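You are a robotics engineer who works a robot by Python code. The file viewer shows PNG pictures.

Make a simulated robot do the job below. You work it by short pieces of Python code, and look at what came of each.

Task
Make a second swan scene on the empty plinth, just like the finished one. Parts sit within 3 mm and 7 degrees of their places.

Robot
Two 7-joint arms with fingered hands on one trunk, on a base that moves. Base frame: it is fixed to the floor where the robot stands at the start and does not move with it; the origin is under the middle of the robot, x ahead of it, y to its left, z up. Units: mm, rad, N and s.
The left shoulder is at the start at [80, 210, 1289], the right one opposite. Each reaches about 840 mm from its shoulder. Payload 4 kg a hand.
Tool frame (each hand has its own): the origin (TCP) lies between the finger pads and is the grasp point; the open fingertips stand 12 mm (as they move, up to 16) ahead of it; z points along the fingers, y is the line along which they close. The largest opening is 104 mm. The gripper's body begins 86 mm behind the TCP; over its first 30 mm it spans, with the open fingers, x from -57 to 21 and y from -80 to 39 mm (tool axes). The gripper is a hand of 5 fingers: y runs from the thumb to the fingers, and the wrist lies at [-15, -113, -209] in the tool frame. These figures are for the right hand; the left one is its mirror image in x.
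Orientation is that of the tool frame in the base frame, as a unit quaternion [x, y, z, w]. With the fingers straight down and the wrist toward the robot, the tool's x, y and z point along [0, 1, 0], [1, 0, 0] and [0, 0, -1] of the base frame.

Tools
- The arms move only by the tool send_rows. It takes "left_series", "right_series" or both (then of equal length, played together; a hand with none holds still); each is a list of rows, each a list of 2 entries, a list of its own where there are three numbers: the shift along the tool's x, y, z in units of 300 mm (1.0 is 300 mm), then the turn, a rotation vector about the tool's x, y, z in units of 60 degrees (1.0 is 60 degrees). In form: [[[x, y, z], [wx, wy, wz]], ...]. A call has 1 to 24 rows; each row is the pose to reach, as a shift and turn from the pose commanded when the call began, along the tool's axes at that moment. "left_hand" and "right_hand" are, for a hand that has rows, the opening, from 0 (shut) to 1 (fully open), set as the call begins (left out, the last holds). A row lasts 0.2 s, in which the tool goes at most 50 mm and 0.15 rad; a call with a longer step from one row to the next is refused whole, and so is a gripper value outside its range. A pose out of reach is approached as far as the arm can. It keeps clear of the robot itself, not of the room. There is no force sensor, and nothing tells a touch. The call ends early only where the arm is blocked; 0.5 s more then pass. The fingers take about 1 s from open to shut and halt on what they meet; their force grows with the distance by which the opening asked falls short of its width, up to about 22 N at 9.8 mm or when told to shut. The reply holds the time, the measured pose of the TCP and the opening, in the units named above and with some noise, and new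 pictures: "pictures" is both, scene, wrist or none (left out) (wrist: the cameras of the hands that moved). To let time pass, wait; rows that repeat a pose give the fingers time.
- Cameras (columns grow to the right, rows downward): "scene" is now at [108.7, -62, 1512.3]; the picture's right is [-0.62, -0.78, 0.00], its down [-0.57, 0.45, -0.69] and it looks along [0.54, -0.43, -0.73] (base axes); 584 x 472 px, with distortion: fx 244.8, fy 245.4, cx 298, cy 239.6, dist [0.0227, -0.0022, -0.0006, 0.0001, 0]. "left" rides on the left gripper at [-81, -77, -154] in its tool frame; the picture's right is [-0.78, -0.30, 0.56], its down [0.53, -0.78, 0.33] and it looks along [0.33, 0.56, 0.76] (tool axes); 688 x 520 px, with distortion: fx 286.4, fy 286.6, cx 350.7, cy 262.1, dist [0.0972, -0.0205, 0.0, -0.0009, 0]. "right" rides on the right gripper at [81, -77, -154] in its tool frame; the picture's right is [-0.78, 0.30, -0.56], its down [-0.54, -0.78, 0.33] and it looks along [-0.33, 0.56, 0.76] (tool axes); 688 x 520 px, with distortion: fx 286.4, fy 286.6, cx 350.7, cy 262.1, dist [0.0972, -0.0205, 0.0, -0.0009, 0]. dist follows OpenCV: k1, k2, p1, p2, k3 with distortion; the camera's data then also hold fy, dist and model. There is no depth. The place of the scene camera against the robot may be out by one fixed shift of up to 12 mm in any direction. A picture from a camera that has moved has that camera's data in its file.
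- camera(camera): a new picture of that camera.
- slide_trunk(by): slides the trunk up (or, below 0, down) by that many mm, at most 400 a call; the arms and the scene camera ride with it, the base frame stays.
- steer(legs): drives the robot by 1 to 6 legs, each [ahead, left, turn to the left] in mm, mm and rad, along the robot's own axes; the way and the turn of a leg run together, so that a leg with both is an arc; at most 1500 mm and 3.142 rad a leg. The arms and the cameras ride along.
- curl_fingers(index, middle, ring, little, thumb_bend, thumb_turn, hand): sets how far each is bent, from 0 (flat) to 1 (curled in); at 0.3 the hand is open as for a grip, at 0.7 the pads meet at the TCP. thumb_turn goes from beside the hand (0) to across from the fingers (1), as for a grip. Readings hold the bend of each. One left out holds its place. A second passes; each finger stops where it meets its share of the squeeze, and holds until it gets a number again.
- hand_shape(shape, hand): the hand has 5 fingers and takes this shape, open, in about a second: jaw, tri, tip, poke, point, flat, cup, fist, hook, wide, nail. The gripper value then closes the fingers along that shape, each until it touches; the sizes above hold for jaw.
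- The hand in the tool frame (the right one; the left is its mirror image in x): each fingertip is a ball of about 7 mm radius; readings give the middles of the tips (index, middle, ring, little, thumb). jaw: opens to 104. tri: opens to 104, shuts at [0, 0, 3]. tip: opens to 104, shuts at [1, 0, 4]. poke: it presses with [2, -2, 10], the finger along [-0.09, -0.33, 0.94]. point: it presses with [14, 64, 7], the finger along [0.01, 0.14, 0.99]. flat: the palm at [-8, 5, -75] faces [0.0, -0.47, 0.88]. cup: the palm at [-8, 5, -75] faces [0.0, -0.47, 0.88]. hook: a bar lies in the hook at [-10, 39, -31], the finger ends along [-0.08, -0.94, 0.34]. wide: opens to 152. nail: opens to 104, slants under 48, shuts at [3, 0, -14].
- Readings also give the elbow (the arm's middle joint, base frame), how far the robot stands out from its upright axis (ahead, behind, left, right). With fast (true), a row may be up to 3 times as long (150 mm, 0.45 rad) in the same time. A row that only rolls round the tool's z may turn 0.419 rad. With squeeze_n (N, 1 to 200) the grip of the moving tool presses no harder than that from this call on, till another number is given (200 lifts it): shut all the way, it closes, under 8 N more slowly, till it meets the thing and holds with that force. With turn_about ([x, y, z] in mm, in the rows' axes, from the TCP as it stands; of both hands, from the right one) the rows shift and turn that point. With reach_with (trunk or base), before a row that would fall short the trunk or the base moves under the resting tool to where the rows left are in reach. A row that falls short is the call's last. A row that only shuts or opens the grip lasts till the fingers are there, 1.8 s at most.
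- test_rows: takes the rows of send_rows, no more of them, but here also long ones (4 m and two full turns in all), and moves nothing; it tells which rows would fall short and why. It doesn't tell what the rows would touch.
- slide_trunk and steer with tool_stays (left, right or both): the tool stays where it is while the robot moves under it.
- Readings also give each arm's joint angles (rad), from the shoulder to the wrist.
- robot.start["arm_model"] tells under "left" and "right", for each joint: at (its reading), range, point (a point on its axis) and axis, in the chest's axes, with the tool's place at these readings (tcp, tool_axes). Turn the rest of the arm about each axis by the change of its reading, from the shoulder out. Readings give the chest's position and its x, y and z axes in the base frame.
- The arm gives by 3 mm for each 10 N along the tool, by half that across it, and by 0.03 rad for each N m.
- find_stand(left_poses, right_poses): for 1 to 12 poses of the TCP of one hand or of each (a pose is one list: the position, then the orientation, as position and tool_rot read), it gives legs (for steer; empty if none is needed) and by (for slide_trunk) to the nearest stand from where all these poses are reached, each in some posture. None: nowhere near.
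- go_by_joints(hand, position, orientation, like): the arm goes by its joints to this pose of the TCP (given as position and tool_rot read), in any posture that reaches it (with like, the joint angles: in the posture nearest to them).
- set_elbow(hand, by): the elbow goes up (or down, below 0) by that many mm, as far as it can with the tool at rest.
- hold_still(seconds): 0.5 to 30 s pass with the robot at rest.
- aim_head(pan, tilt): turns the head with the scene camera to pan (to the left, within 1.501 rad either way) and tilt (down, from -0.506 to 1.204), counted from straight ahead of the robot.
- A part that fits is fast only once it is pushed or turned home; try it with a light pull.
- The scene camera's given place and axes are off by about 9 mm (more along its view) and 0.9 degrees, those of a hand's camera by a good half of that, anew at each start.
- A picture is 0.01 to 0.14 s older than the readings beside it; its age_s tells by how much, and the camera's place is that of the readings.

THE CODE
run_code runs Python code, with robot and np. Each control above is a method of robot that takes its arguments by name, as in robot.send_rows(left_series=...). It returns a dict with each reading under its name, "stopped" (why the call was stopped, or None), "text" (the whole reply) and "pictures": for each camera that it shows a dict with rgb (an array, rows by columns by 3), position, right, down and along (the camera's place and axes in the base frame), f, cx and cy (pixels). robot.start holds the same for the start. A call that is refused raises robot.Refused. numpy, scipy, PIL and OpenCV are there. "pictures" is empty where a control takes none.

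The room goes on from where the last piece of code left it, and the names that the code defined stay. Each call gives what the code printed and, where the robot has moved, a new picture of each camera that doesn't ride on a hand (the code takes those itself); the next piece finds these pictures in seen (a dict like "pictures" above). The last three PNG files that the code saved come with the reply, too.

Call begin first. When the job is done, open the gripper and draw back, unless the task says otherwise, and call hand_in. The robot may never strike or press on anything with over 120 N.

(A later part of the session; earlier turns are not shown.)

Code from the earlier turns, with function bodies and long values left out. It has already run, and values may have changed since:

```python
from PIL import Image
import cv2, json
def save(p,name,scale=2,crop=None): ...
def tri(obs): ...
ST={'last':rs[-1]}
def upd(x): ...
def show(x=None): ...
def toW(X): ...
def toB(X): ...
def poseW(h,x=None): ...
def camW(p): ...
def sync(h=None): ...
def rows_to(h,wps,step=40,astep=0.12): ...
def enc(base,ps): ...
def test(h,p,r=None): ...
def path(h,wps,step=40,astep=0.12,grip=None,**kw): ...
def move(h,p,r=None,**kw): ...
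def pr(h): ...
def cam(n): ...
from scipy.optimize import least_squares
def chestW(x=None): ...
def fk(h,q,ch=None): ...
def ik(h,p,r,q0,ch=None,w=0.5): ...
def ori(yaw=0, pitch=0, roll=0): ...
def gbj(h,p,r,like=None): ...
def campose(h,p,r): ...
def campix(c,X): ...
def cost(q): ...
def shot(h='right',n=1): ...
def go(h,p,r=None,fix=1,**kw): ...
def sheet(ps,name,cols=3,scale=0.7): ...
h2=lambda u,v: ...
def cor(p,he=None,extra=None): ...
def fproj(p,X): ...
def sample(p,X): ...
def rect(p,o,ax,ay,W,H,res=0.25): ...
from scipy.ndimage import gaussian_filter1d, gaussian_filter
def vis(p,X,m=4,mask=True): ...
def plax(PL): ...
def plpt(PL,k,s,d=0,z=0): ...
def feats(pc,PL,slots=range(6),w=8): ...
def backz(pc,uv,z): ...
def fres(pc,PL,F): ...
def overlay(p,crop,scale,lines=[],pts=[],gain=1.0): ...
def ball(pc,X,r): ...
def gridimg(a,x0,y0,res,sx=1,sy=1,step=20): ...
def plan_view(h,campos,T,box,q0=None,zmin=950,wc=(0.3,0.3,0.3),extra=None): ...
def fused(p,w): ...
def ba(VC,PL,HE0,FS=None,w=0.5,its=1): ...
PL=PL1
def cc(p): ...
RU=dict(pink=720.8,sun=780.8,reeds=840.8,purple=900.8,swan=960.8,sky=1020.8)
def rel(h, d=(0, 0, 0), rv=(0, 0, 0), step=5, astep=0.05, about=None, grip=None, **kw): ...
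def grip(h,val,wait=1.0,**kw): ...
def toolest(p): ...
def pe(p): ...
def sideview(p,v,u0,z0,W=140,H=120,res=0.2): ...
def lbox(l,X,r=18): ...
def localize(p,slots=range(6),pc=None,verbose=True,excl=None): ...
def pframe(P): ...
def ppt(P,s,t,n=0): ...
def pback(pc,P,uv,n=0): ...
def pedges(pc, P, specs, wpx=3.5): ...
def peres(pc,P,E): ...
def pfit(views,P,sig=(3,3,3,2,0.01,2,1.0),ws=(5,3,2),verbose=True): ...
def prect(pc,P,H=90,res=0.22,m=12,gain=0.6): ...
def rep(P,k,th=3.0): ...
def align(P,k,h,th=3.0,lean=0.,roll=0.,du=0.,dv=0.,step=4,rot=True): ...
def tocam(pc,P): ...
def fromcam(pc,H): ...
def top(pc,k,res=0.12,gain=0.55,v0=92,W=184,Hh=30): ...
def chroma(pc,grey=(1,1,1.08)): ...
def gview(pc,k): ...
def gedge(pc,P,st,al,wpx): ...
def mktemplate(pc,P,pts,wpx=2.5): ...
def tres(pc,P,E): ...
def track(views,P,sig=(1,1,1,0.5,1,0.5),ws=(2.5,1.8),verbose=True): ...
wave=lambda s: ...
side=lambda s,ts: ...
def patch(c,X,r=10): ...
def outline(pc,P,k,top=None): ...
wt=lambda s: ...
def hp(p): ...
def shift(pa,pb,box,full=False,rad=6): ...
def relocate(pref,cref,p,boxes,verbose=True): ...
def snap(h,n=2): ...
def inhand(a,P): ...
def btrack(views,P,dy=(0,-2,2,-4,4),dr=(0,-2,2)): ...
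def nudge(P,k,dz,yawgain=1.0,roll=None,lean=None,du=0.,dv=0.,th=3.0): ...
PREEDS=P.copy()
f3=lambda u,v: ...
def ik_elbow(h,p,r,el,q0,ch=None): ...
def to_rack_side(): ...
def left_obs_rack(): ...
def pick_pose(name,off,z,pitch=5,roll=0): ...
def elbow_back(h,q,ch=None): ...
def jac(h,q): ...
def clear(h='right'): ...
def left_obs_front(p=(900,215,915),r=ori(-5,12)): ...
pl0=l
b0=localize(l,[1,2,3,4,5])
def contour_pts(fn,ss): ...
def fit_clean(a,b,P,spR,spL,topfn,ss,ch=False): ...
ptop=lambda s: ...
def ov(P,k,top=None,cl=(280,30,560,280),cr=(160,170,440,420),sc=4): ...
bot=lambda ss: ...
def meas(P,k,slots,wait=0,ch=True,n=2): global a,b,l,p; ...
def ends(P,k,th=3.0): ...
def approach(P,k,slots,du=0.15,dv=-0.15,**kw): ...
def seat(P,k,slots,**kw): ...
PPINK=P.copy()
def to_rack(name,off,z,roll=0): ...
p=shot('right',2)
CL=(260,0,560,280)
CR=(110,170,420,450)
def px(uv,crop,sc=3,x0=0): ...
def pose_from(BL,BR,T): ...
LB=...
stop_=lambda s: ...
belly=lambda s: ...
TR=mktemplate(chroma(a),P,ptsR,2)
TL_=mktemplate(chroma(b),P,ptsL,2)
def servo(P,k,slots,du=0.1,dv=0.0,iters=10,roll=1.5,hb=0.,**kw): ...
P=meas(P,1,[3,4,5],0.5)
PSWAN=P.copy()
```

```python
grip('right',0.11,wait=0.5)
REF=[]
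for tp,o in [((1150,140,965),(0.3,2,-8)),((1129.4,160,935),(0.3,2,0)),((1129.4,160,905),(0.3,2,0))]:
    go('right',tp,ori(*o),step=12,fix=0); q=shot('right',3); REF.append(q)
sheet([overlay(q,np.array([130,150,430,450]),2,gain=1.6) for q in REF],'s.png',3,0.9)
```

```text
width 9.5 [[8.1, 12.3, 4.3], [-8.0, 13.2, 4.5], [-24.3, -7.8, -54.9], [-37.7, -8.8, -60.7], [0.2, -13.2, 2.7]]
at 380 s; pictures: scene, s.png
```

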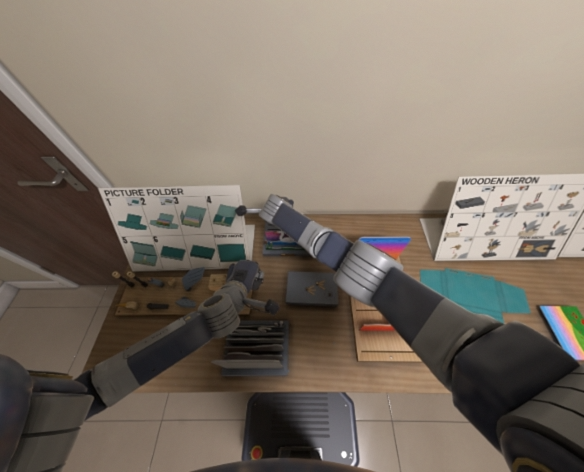

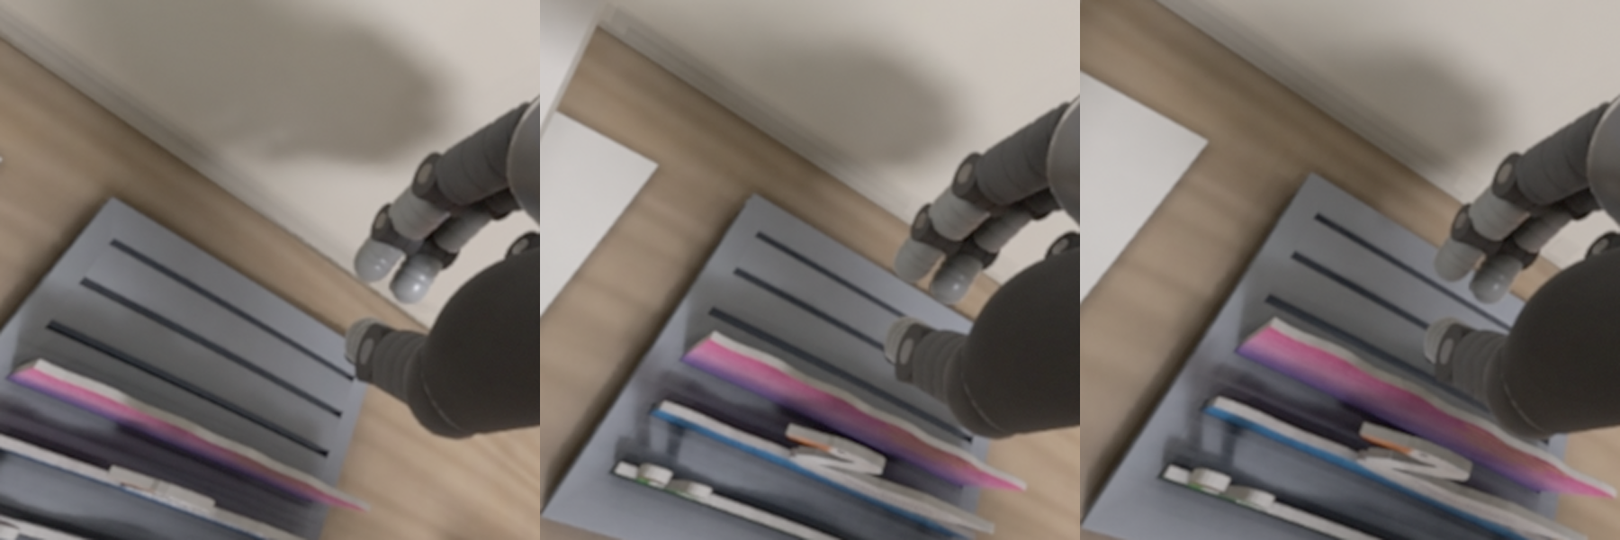

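```python
PTOP=np.r_[PL[:3],np.degrees(PL[3]),90,0,160]
def mkmap(pc,P,pts,w=2.5):
    T=mktemplate(chroma(pc),P,pts,w); M=pframe(P)[1]
    return [(ppt(P,*st),M[:,1]*al[0]+M[:,2]*al[1]) for st,al in T]
def occluded(pc,X,plates,m=2.0):
    o=pc['position']
    for Pp,topfn in plates:
        O,M=pframe(Pp); oo=(o-O)@M; xx=(np.asarray(X)-O)@M
        if abs(xx[0]-1.5)<2.5: continue
        for n in (0,3.):
            lam=(n-oo[0])/(xx[0]-oo[0])
            if 0<lam<1:
                y=oo+lam*(xx-oo); k=np.hypot(1,(xx[2]-oo[2])/(xx[0]-oo[0]))
                if abs(y[1])<80+m and -m*k<y[2]<topfn(np.clip(y[1],-80,80))+m*k: return True
    return False
def wedge(pc,X,d,wpx):
    u0=fproj(pc,X); ta=fproj(pc,X+d)-u0; ta/=np.linalg.norm(ta); no=np.array([-ta[1],ta[0]])
    ds=np.arange(-wpx-1.5,wpx+1.51,0.1); uv=(u0+ds[:,None,None]*no+np.arange(-1.5,1.6,0.5)[None,:,None]*ta).astype(np.float32)
    g=cv2.remap(np.asarray(pc['rgb'],np.float32),uv[...,0],uv[...,1],cv2.INTER_CUBIC).mean(1)
    gr=np.linalg.norm(gaussian_filter1d(g,5,axis=0,order=1),axis=1)*10; i=np.argmax(gr[15:-15])+15
    return None if gr[i]<3 or i in(15,len(gr)-16) else u0+ds[i]*no
def locmap(p,MAP,plates,slots=(),verbose=True):
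    pc=cc(p); z=np.zeros(6); ex=np.zeros(6); ch=chroma(pc)['rgb']
    Ms=[(X,d) for X,d in MAP if vis(pc,X,m=8) and not occluded(pc,X,plates)]
    for w in (3.5,2):
        q=cor(pc,z,ex); qc=dict(q,rgb=ch); E=[(X,d,uv) for X,d in Ms for uv in [wedge(qc,X,d,w)] if uv is not None]
        X=np.array([e[0] for e in E]);D=np.array([e[1] for e in E]);UV=np.array([e[2] for e in E])
        F=[f for f in feats(q,PL,slots,w=5)[0] if not occluded(q,backz(q,f[3],PL[2])[0],plates,4)] if len(slots) else []
        def f(e):
            c=cor(pc,z,e); u0=fproj(c,X); ta=fproj(c,X+D)-u0; ta/=np.linalg.norm(ta,axis=1)[:,None]; d=UV-u0
            return np.r_[(ta[:,0]*d[:,1]-ta[:,1]*d[:,0])/0.2,fres(c,PL,F)/0.15 if F else [],e[:3]/0.5,e[3:]/0.0015]
        s=least_squares(f,ex,loss='cauchy',f_scale=1.5,x_scale=[1,1,1,.003,.003,.003]); ex=s.x
    if verbose: print('locmap',len(E),len(F),'med px',np.median(abs(s.fun[:len(E)]*0.2)).round(2),ex[:3],np.degrees(ex[3:]))
    return cor(pc,z,ex)
swantop=lambda s:float(np.interp(s,[-80,-57,-55,-20,-8,9,11,20,35,47,49,80],[33,33,74,70,58,57,95,101,101,88,33,33]))
reedtop=lambda s:float(np.interp(s,[-80,-77,-76,-67,-66,51,52,62,63,68,69,80],[25,25,60,60,25,25,59,59,25,25,73,73]))
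PLACED=[(PREEDS,reedtop),(PSWAN,swantop),(PPINK,lambda s:ptop(s)+0.5)]
cr=localize(REF[1],[3,4,5])
rim=[((92.5,t),(0,1)) for t in np.arange(-10,125,9.)]+[((s,129),(1,0)) for s in np.arange(20,88,11.)]
MAP=mkmap(cr,PTOP,rim); print(np.array([(X-PL[:3])@np.array(plax(PL)).T for X,_ in MAP]).T)
MAP+=mkmap(cr,PPINK,contour_pts(ptop,np.arange(-76,78,5.))+side(79.8,[25,35,45,55]))
MAP+=mkmap(cr,PSWAN,contour_pts(stop_,np.arange(36,78,5.))); print(len(MAP))
for q in REF:
    c1=localize(q,[3,4,5],verbose=False); c2=locmap(q,MAP,PLACED); X=plpt(PL,3,np.array([80.,0,-80]))
    print('  slot shift map-vs-slots',(backz(c2,fproj(c1,X),PL[2])-X)[:,:2].ravel())
```

```text
loc right 22 ends 3 inl 22 med 0.03 [-0.8   0.04  0.13] [-0.01  0.03  0.  ]
[[ -9.73  -0.66   8.28  17.22  26.32  35.26  44.25  53.2   62.19  71.2   80.22  89.18  98.18 107.16 116.11 130.17 129.46 129.91 129.45 130.11 130.31
  129.64]
 [ 93.66  94.02  93.8   93.57  94.15  93.92  93.95  93.77  93.8   93.99  94.34  94.14  94.42  94.46  94.16  19.85  30.95  41.93  52.98  63.97  75.
   86.01]]
66
locmap 65 0 med px 0.14 [-0.24  0.28  0.26] [ 0.05  0.12 -0.05]
  slot shift map-vs-slots [-0.07  0.2  -0.23  0.18 -0.4   0.22]
locmap 63 0 med px 0.02 [-0.72 -0.    0.1 ] [-0.01  0.05 -0.  ]
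  slot shift map-vs-slots [-0.01 -0.02 -0.01 -0.   -0.02  0.02]
locmap 52 0 med px 0.09 [-0.27  0.23  1.06] [ 0.01 -0.05  0.01]
  slot shift map-vs-slots [0.05 0.06 0.06 0.27 0.08 0.48]
at 380 s; pictures: none, as the robot has not moved
```

```python
def to_rack(name,off,z,roll=0,pitch=2.5):
    pp,rr=pick_pose(name,off,z,pitch,roll); c=poseW('right')[0]
    sync('right'); path('right',[((c[0],c[1],c[2]+40),None),((c[0]-15,c[1]-30,max(1030,c[2]+40)),None),((1000,-60,1050),rr),((pp[0],pp[1],1040),rr)],step=25); print(clear()); return pp,rr
pp,rr=to_rack('purple',32,884.5)
go('right',pp+[0,0,60],rr,step=15); print(clear()); p=shot('right',2); pe(p)
im=gridimg(255*(rect(cc(p),(RU['purple']-1.5,-90,915),(0,-1,0),(0,0,-1),180,105,0.15)/255)**0.6,-90,915,0.15,-1,-1,10); save(im,'s.png',1)
```

```text
(np.float64(63.9), array([ 528.,  -99., 1093.]))
(np.float64(29.9), array([ 498.,  -57., 1106.]))
tool [ 900.9  -147.93  946.17] [-0.24 -2.6   0.19]
at 388 s; pictures: scene, s.png
```

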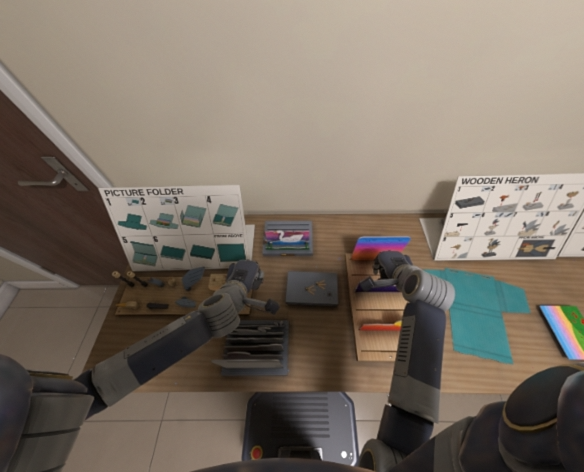

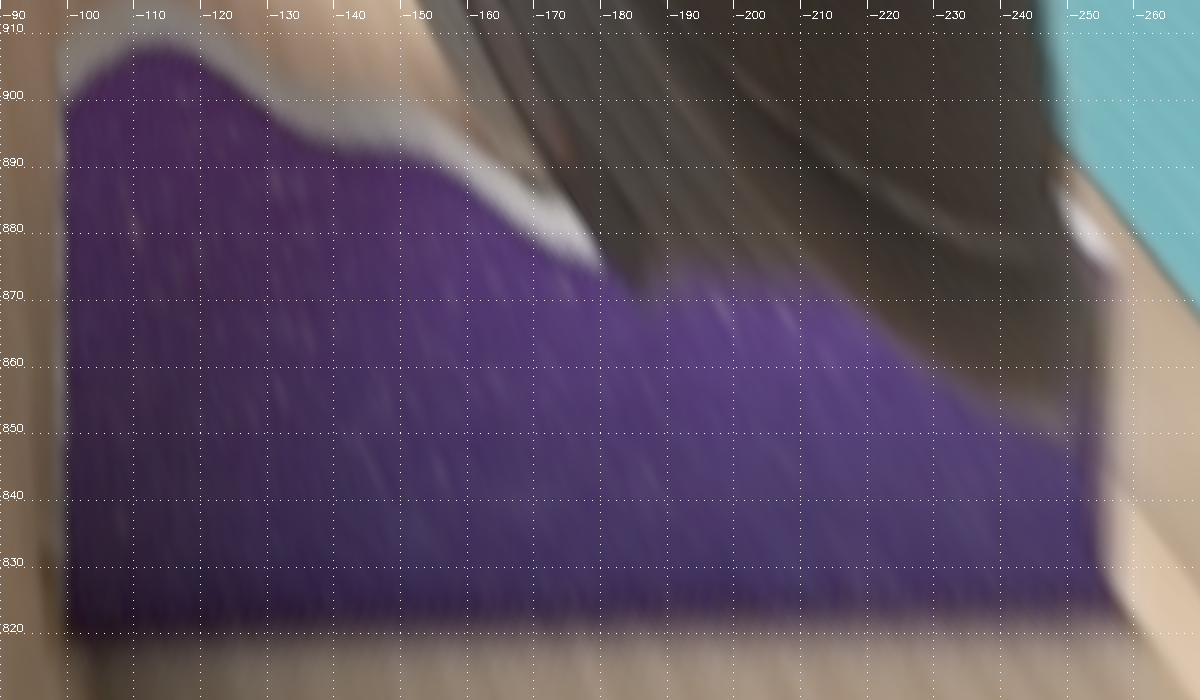

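```python
pp=pp+[0,1.5,-1]
x=rel('right',pp+[0,0,28]-toolest(p)[0],step=10); p=shot('right',1); pe(p); print(clear()); assert not x['stopped']
x=rel('right',pp-toolest(p)[0],step=6); pb=shot('right',2); pe(pb); print(clear()); assert not x['stopped']
grip('right',0,wait=2.5,squeeze_n=7); pg=shot('right',2)
rel('right',(0,0,24),step=1.5)
for i in range(3):
    upd(robot.hold_still(seconds=0.5)); q=snap('right',1); print(q['t'],shift(pg,q,(285,245,330,285),rad=15),[q['tips'][j] for j in (0,1,4)])
sheet([overlay(q_,np.array([180,190,470,440]),2.8,gain=1.6) for q_ in (pg,q)],'r.png',2,1)
```

```text
tool [ 901.94 -147.68  911.4 ] [-0.32 -2.61  0.14]
(np.float64(27.0), array([ 496.,  -55., 1107.]))
tool [ 901.28 -146.92  885.14] [-0.32 -2.64  0.16]
(np.float64(25.7), array([ 495.,  -55., 1107.]))
width 0.1 [[9.0, 7.0, 4.8], [-8.5, 6.8, 5.2], [-25.3, -4.1, -66.1], [-36.7, -6.0, -71.1], [-0.8, -6.9, 3.4]]
400.3 [1.76 4.71] [[8.9, 5.9, 4.0], [-8.6, 7.0, 2.5], [-0.8, -6.9, 3.4]]
400.8 [1.74 4.68] [[8.9, 5.9, 4.0], [-8.6, 7.0, 2.5], [-0.8, -6.9, 3.4]]
401.3 [1.74 4.64] [[8.9, 5.9, 4.0], [-8.6, 7.0, 2.5], [-0.8, -6.9, 3.4]]
at 401 s; pictures: scene, r.png
```

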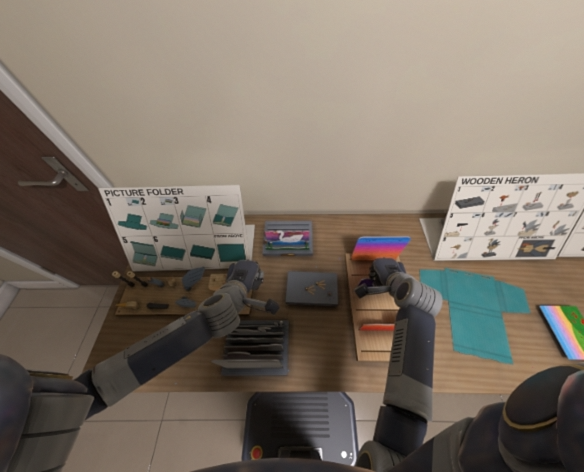

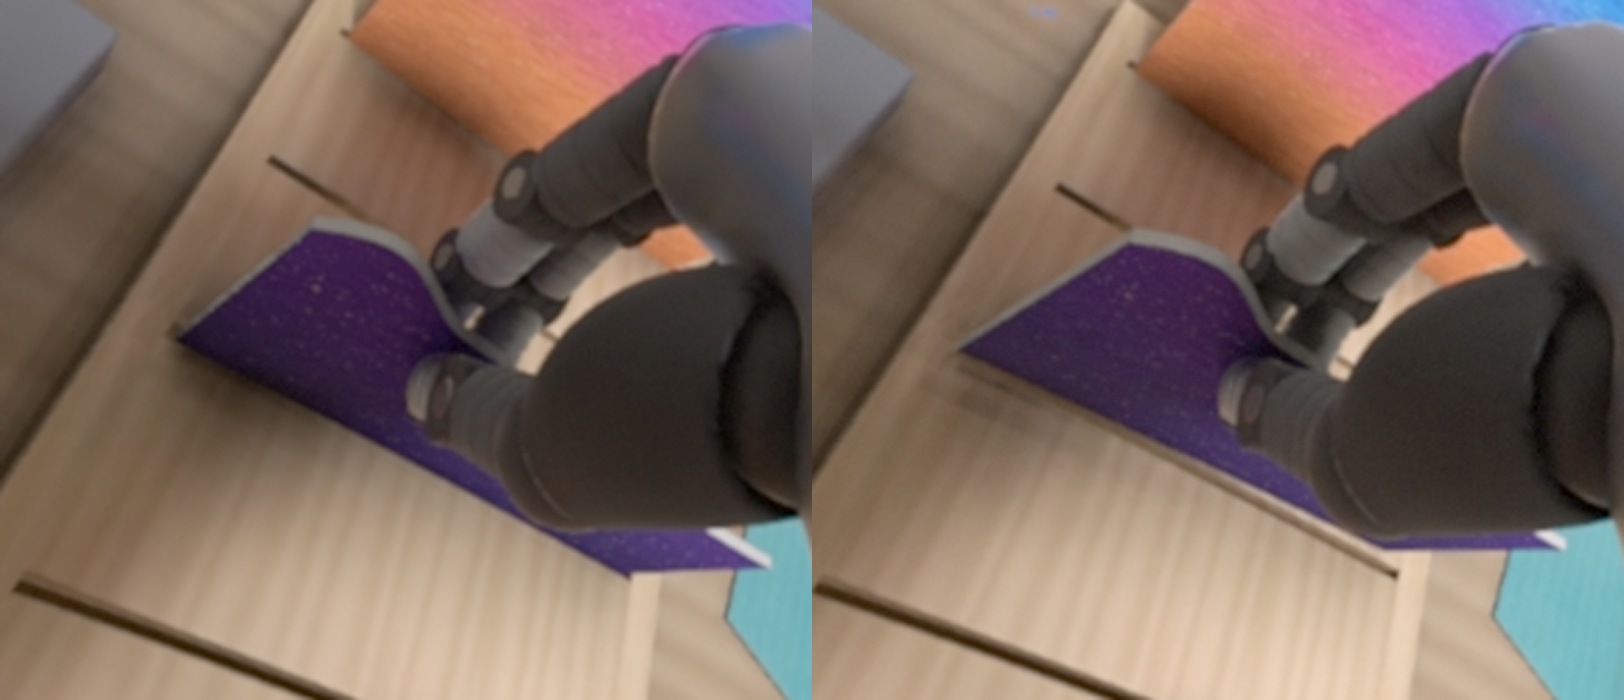

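```python
sync('right'); c=poseW('right')[0]; r2=ori(0.3,2.5,0)
path('right',[((c[0]+8,c[1],990),None),((925,-120,1075),r2),((960,20,1075),None),((1060,130,1045),None),((1129.4,161,1020),None),((1129.4,161,985),None)],step=16); pr('right')
purtop=lambda s:float(np.interp(s,[-80,-2,2,10,20,26,32,44,50,58,65,72,80],[69.5,69.5,70.3,75,82.5,86,87,88.5,93,100.5,102.5,101,94])) if np.isscalar(s) else np.interp(s,[-80,-2,2,10,20,26,32,44,50,58,65,72,80],[69.5,69.5,70.3,75,82.5,86,87,88.5,93,100.5,102.5,101,94])
P=np.r_[plpt(PL,3,0.,-1.5,83.),0.3,0,3,159.6]
p=shot('right',2); l=snap('left'); a=locmap(p,MAP,PLACED+[(P,purtop)]); b=relocate(pl0,b0,l,LB)
CL=(230,0,530,280);CR=(180,190,490,470); ov(P,3,purtop,CL,CR)
```

```text
right [1129.28  161.6   986.8 ] rot vs DOWN(deg) [ 0.06 -2.54  0.17] cmd [1129.4  161.   985. ] w 0.0 q [-0.297, 0.944, -0.794, 0.693, 0.068, -1.016, 0.955] chest z 1389.7
locmap 62 0 med px 0.09 [ 0.09 -0.27  0.41] [-0.01 -0.02 -0.04]
reloc 7 [ 0.03  0.49 -0.02] [ 0.02 -0.01 -0.01] 1.31
at 411 s; pictures: scene, s.png
```

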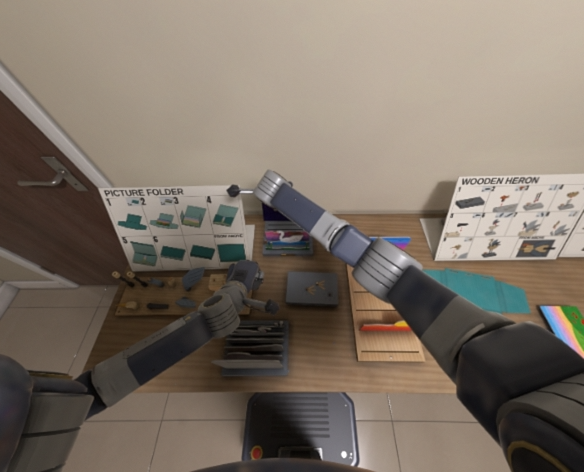

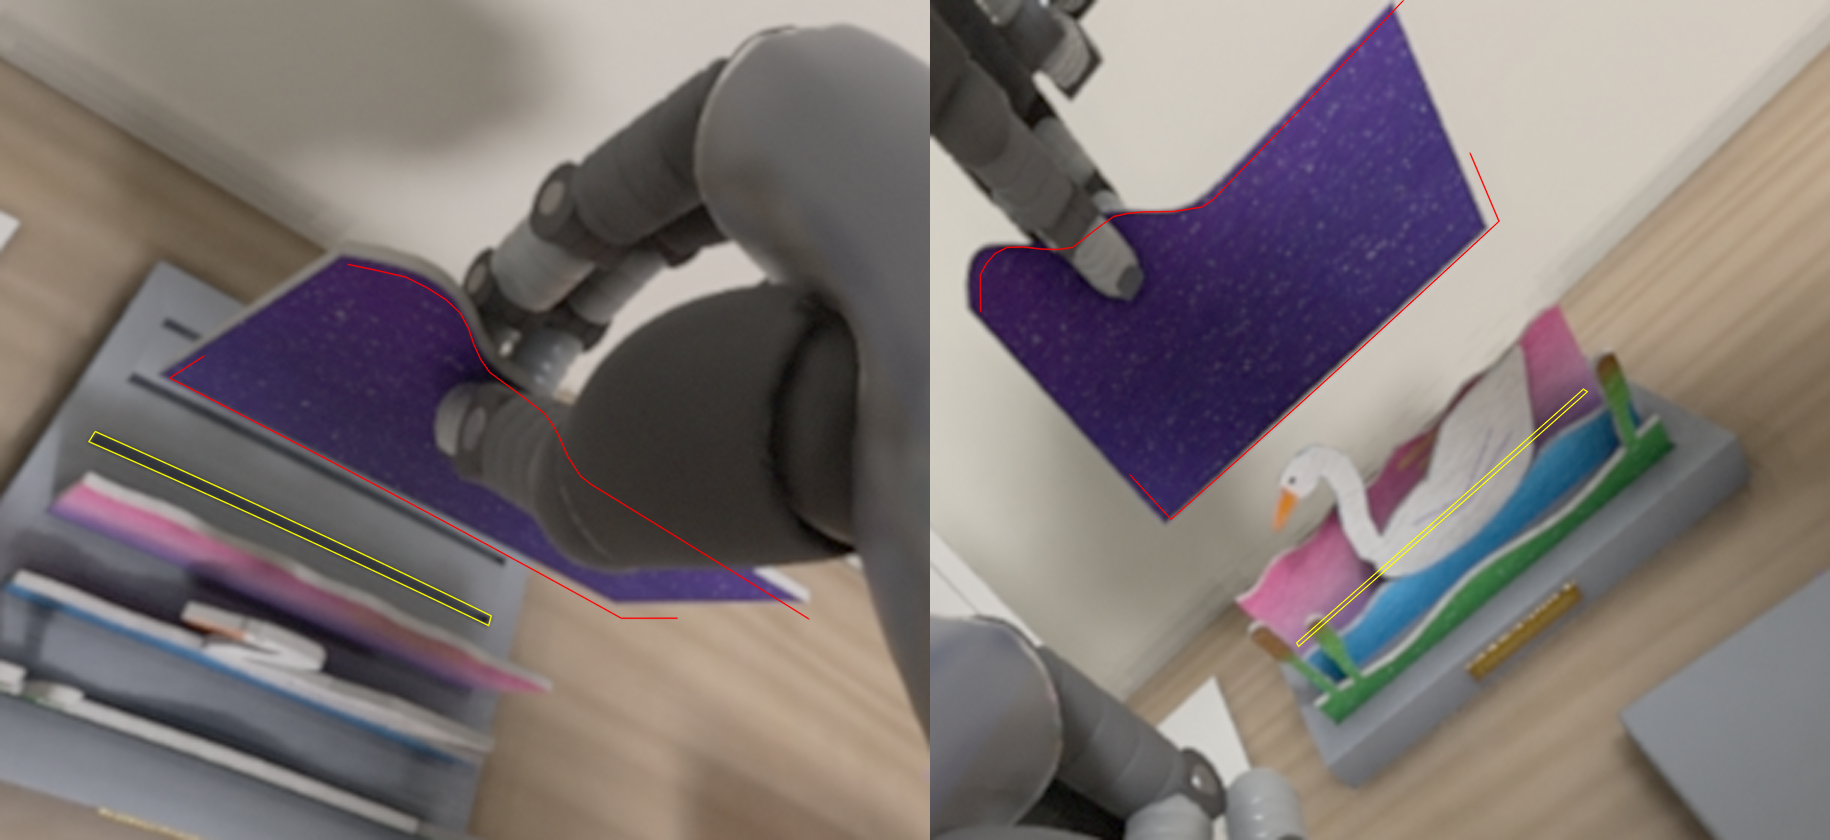

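```python
T3=[tri([(a,px(u,CR)),(b,px(v,CL,x0=930))]) for u,v in [((163,376),(1165,522)),((613,601),(1486,227)),((338,257),(969,307))]]; print(T3)
P=pose_from(*[t[0] for t in T3]); rep(P,3)
spR=[('B',np.arange(-75,77,7.)),('L',np.arange(5,90,8.)),('R',np.arange(5,62,8.))]; spL=[('B',np.arange(-75,77,10.)),('L',np.arange(5,90,8.)),('R',np.arange(5,62,8.))]
P=pfit([(chroma(a),spR),(chroma(b),spL)],P,sig=(3,3,3,2,2,2,1),ws=(3,2)); rep(P,3); print(inhand(a,P))
P=fit_clean(a,b,P,spR,spL,purtop,np.array([50,54,58,62,66,70,74,77.]),ch=True); rep(P,3)
sheet([prect(a,P,110),prect(b,P,110)],'s.png',1,1.1)
```

```text
[(array([1125.64,  209.71,  910.66]), [0.4, 0.4]), (array([1130.81,   52.19,  901.18]), [0.3, 0.3]), (array([1125.25,  204.81, 1006.63]), [0.7, 0.7])]
left end du,v,h [-0.85 82.58 88.36]  right end [  3.56 -76.67  78.78]  mid [ 1.35  2.95 83.57] yaw err 1.59 lean -0.3 roll 3.44 W 159.6
edges [(41, np.float64(0.08)), (35, np.float64(0.08))] sd [0.05 0.06 0.08 0.04 0.1  0.07 0.1 ]
left end du,v,h [-0.73 82.46 88.21]  right end [  3.12 -76.2   78.98]  mid [ 1.19  3.13 83.59] yaw err 1.39 lean 0.0 roll 3.33 W 159.0
[ -2.44 -30.63 -80.45   1.79   2.28   2.98]
edges [(41, np.float64(0.08)), (35, np.float64(0.1))] sd [0.04 0.06 0.07 0.04 0.01 0.07 0.1 ]
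top offs R [2.29 1.54 2.1  2.11 2.25] L [2.45 1.72 2.11 2.17 1.95]
left end du,v,h [-0.71 82.45 88.12]  right end [  3.15 -76.18  78.99]  mid [ 1.22  3.14 83.56] yaw err 1.39 lean -0.1 roll 3.29 W 158.9
at 411 s; pictures: s.png
```

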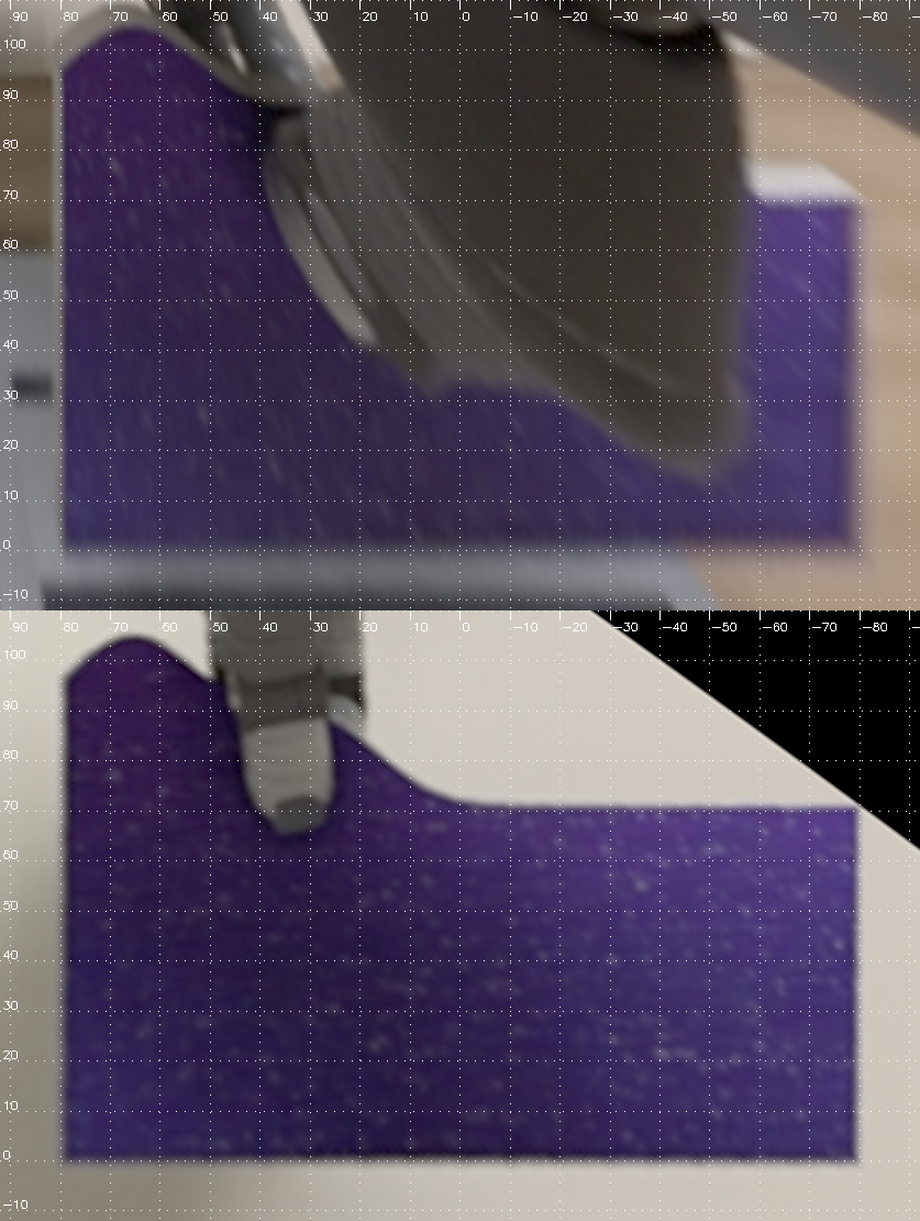

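```python
ov(P,3,purtop,CL,CR)
save(a['rgb'],'a.png') if False else None
Image.fromarray(np.asarray(a['rgb'],np.uint8)).resize((1376,1040)).save('a.png')
Image.fromarray(np.asarray(b['rgb'],np.uint8)).resize((1376,1040)).save('b.png')
```

```text
at 411 s; pictures: s.png, a.png, b.png
```

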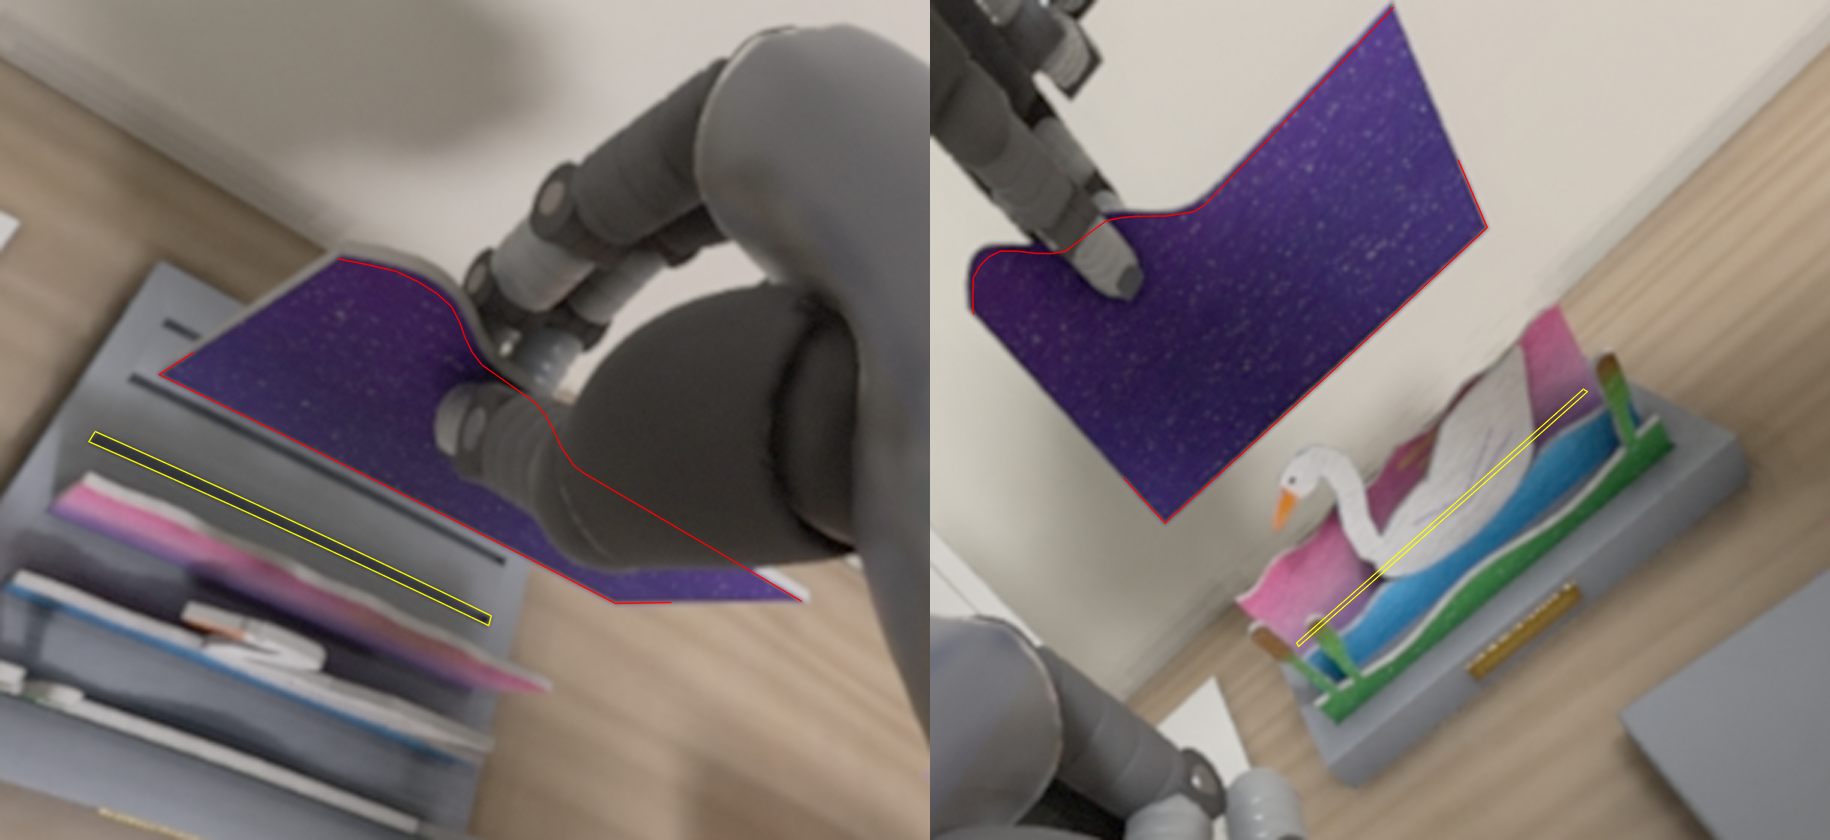

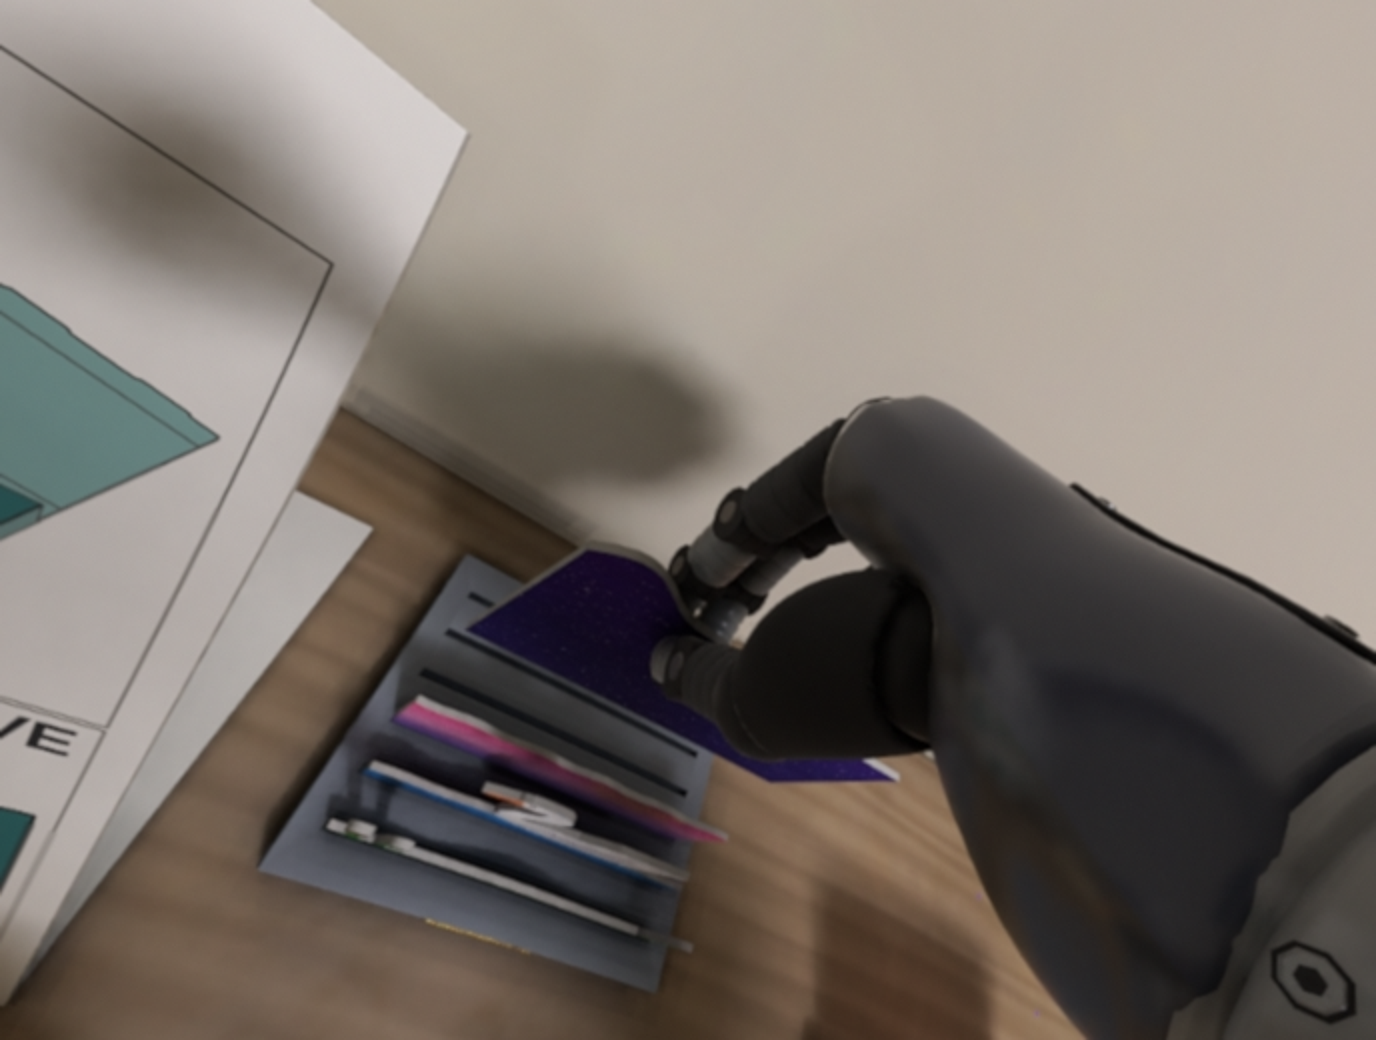

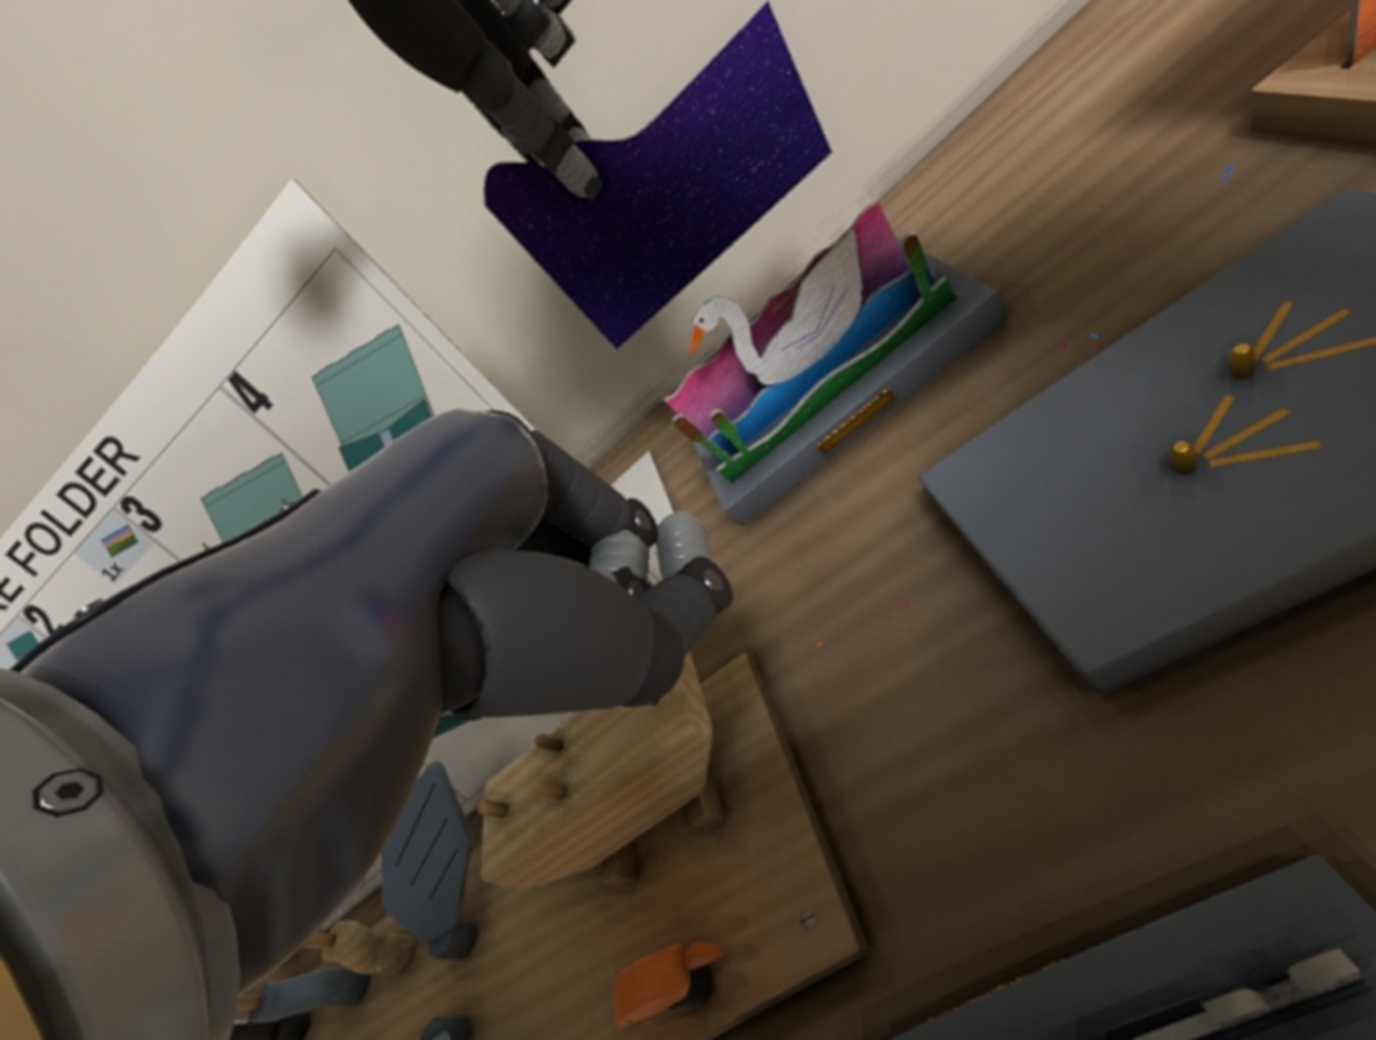

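```python
_ps=[-80,-2,2,10,20,26,32,44,50,58,65,72,80];_pt=[70.5,71,71.8,76.5,84,87.5,88.5,90,95,102.5,104.5,103,96]
purtop=lambda s:np.interp(s,_ps,_pt)
hw=P[6]/2
ptsR=bot(np.arange(-74,76,6))+side(hw,np.arange(6,90,8))+side(-hw,np.arange(6,66,8))+contour_pts(purtop,[54,58,62,66,70,74,77])+contour_pts(purtop,[-76,-72,-68])
ptsL=bot(np.arange(-74,76,8))+side(hw,np.arange(6,92,6))+side(-hw,np.arange(6,68,5))+contour_pts(purtop,list(np.arange(-76,22,5))+[50,54,58,62,66,70,74,77])
TR=mktemplate(chroma(a),P,ptsR,3); TL_=mktemplate(chroma(b),P,ptsL,3)
print(len(TR),len(ptsR),len(TL_),len(ptsL))
print(np.array([t[0] for t in TR]).round(1).tolist()); print(np.array([t[0] for t in TL_]).round(1).tolist())
TOP=purtop
def meas(P,k,slots,wait=0,ch=True,n=2,vb=False):
    global p,l,a,b
    if wait: upd(robot.hold_still(seconds=wait))
    p=snap('right',n); l=snap('left',n); a=locmap(p,MAP,PLACED+[(P,TOP)],slots,verbose=vb); b=relocate(pl0,b0,l,LB,verbose=vb)
    h=P[2]-PL[2]
    def keep(T,pc): return [e for e in T if e[0][1]+h>(1.5 if h>-1 else 4) and not occluded(pc,ppt(P,*e[0]),PLACED,2.5)]
    A,B=(chroma(a),chroma(b)) if ch else (a,b); KA,KB=keep(TR,a),keep(TL_,b)
    sc,P=btrack([(A,KA),(B,KB)],P); rep(P,k); print('    t',p['t'],'score %.2f'%sc,len(KA),len(KB),'in hand',inhand(a,P)); return P
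P=meas(P,3,(3,4,5),vb=True)
P=nudge(P,3,-40,yawgain=1,roll=1.5,du=0.1,dv=1.3); print(ST['last']['stopped'])
P=meas(P,3,(3,4,5),vb=True)
ov(P,3,purtop,CL,CR)
```

```text
54 54 73 75
[[-74.2, -0.3], [-68.0, 0.0], [-62.0, 0.0], [-56.2, -0.3], [-50.0, 0.0], [-43.8, 0.3], [-38.0, 0.0], [-31.8, 0.3], [-26.0, 0.0], [-19.9, 0.3], [-13.5, 1.0], [-8.0, 0.0], [-2.0, 0.0], [4.0, 0.0], [9.9, -0.3], [16.0, 0.0], [22.0, 0.0], [27.9, -0.2], [34.0, 0.0], [39.8, -0.5], [45.9, -0.2], [51.9, -0.2], [57.9, -0.2], [63.8, -0.7], [69.9, -0.2], [79.4, 5.9], [79.4, 13.9], [79.4, 21.9], [79.5, 30.0], [79.4, 37.9], [79.4, 45.9], [79.5, 54.1], [79.6, 62.1], [79.6, 70.1], [79.7, 78.2], [79.6, 86.1], [-79.5, 6.0], [-79.5, 14.0], [-79.5, 22.0], [-79.5, 30.0], [-79.5, 38.0], [-79.5, 46.0], [-79.7, 53.8], [-79.3, 62.2], [54.0, 99.1], [57.9, 101.9], [62.1, 104.2], [66.2, 104.8], [70.1, 103.7], [74.0, 101.3], [77.1, 98.8], [-80.6, 65.7], [-72.2, 70.4], [-68.5, 70.1]]
[[-74.1, -0.2], [-66.0, -0.1], [-58.0, -0.1], [-50.0, -0.0], [-42.0, -0.0], [-34.0, -0.0], [-26.0, -0.0], [-18.0, -0.0], [-10.0, -0.0], [-2.0, 0.1], [6.0, 0.1], [14.0, 0.1], [22.0, 0.1], [30.0, 0.1], [38.0, -0.0], [46.0, -0.0], [54.0, -0.0], [62.0, -0.1], [70.0, -0.2], [79.6, 6.0], [79.6, 12.0], [79.6, 18.0], [79.6, 24.0], [79.6, 30.0], [79.4, 36.0], [79.5, 42.0], [79.5, 48.0], [79.2, 54.0], [79.4, 60.0], [79.5, 66.0], [79.3, 72.0], [79.3, 78.0], [79.2, 84.0], [79.3, 90.0], [-79.4, 6.0], [-79.4, 11.0], [-79.4, 16.0], [-79.4, 21.0], [-79.4, 26.0], [-79.5, 31.0], [-79.4, 36.0], [-79.5, 41.0], [-79.5, 46.0], [-79.5, 51.0], [-79.6, 56.0], [-79.6, 60.9], [-70.9, 70.8], [-65.9, 70.8], [-60.8, 71.0], [-55.9, 71.0], [-50.9, 70.8], [-45.9, 71.0], [-40.9, 70.9], [-36.0, 70.9], [-30.9, 71.1], [-25.9, 71.0], [-21.0, 71.0], [-16.0, 71.1], [-11.0, 71.1], [-5.9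, 71.3], [-1.0, 71.9], [3.8, 73.2], [9.0, 75.8], [14.0, 79.5], [18.8, 83.4], [49.1, 95.6], [53.8, 98.9], [58.3, 102.2], [61.8, 104.3], [66.3, 104.9], [70.1, 103.6], [74.1, 101.3], [77.1, 98.7]]
locmap 62 12 med px 0.09 [-0.32 -0.19  0.41] [-0.03 -0.11 -0.05]
reloc 7 [ 0.07  0.52 -0.05] [ 0.02 -0.01 -0.01] 1.3
left end du,v,h [-0.7  82.49 88.16]  right end [  3.11 -76.14  79.  ]  mid [ 1.2   3.18 83.58] yaw err 1.38 lean -0.2 roll 3.30 W 158.9
    t 411.2 score 0.04 54 73 in hand [ -2.37 -30.62 -80.61   1.77   2.15   2.97]
  nudge [ -1.09  -1.88 -40.  ] [-1.8   0.   -1.38]
None
locmap 62 9 med px 0.1 [-0.46  0.14  0.08] [-0.02 -0.08 -0.02]
reloc 9 [-0.01  0.19 -0.02] [ 0.04 -0.    0.05] 2.36
left end du,v,h [-1.17 80.16 46.82]  right end [ -0.13 -78.7   41.95]  mid [-0.65  0.73 44.39] yaw err 0.37 lean 0.0 roll 1.75 W 158.9
    t 414.0 score 0.10 54 57 in hand [ -2.43 -30.25 -80.17   1.84   2.02   3.1 ]
at 414 s; pictures: scene, s.png
```

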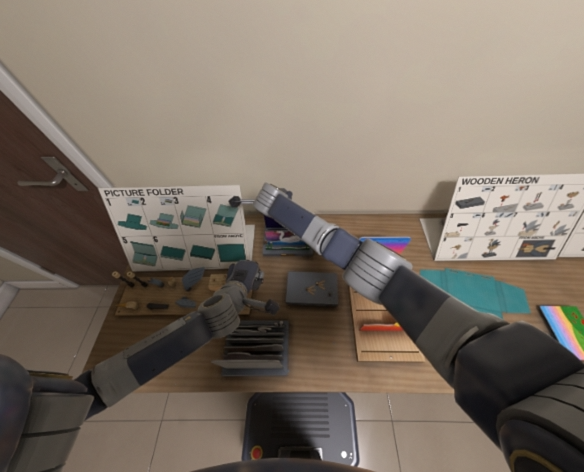

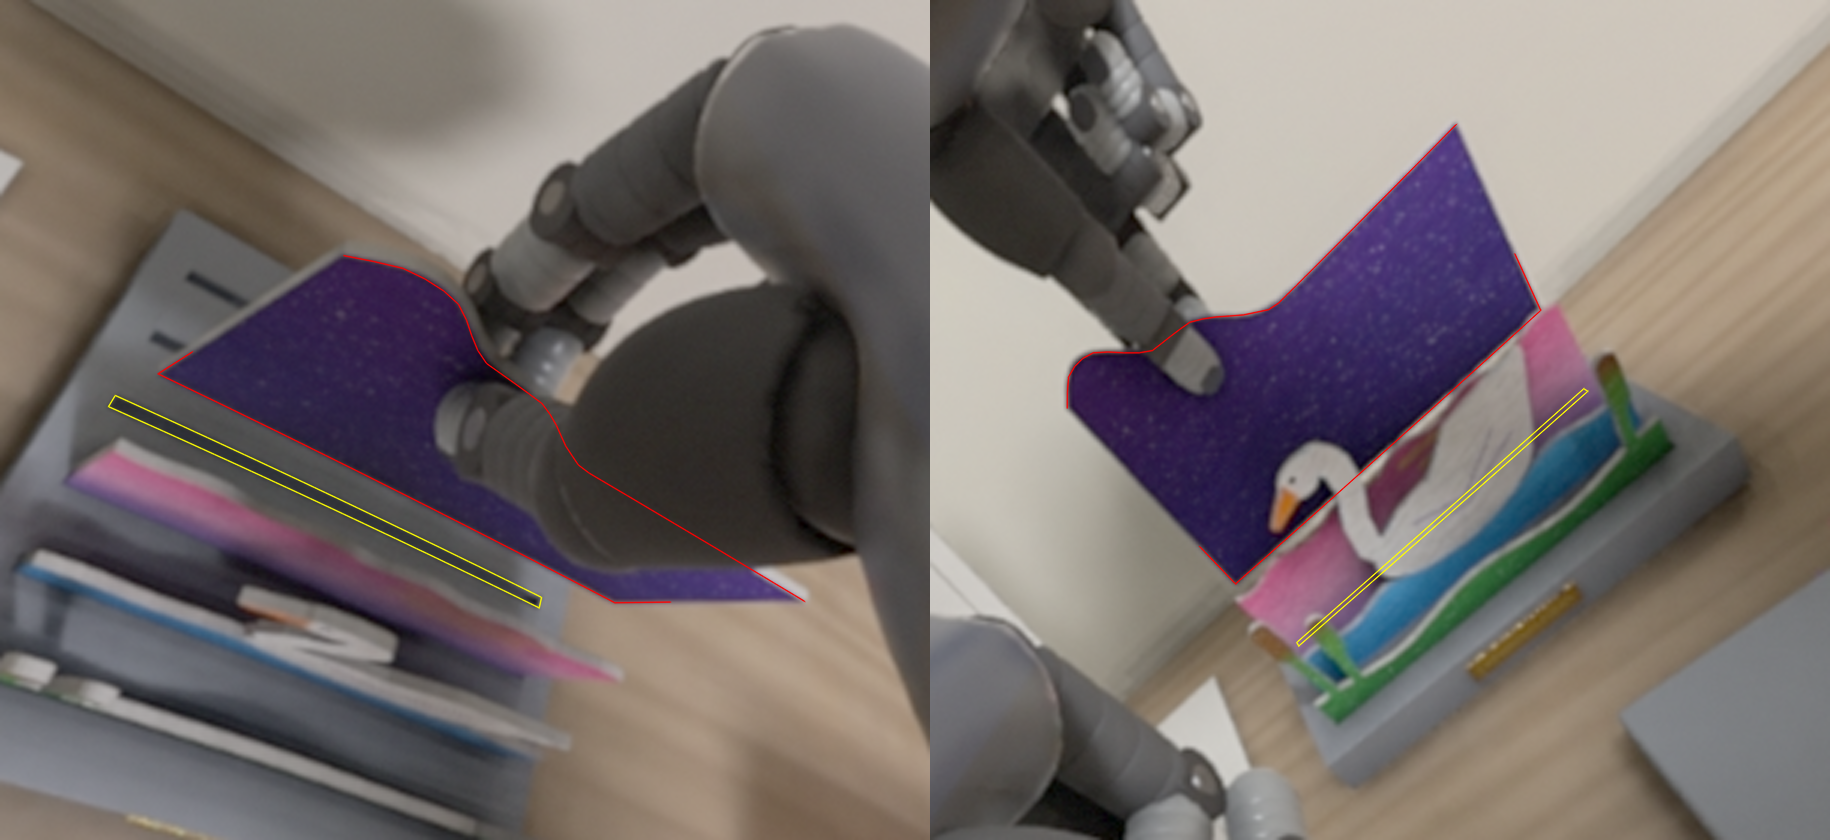

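```python
TR=[t for t in TR if not (t[0][0]<-80.2 or abs(t[0][0]+13.5)<0.2)]
P=nudge(P,3,-34,yawgain=1,roll=1.5,du=0.1,dv=1.3); print(ST['last']['stopped'])
P=meas(P,3,(3,4,5),vb=True)
ov(P,3,purtop,CL,CR)
```

```text
nudge [  0.75   0.57 -34.  ] [-0.25  0.   -0.37]
None
locmap 48 1 med px 0.11 [-0.68  1.01  0.5 ] [-0.06 -0.09  0.03]
reloc 8 [ 0.02  0.14 -0.54] [ 0.05 -0.07  0.09] 1.77
left end du,v,h [ 0.99 83.15 13.47]  right end [  1.02 -75.55   4.64]  mid [1.   3.8  9.05] yaw err 0.01 lean 0.0 roll 3.18 W 158.9
    t 416.3 score 0.17 52 42 in hand [ -2.75 -27.84 -80.77   1.85   2.37   4.72]
at 416 s; pictures: scene, s.png
```

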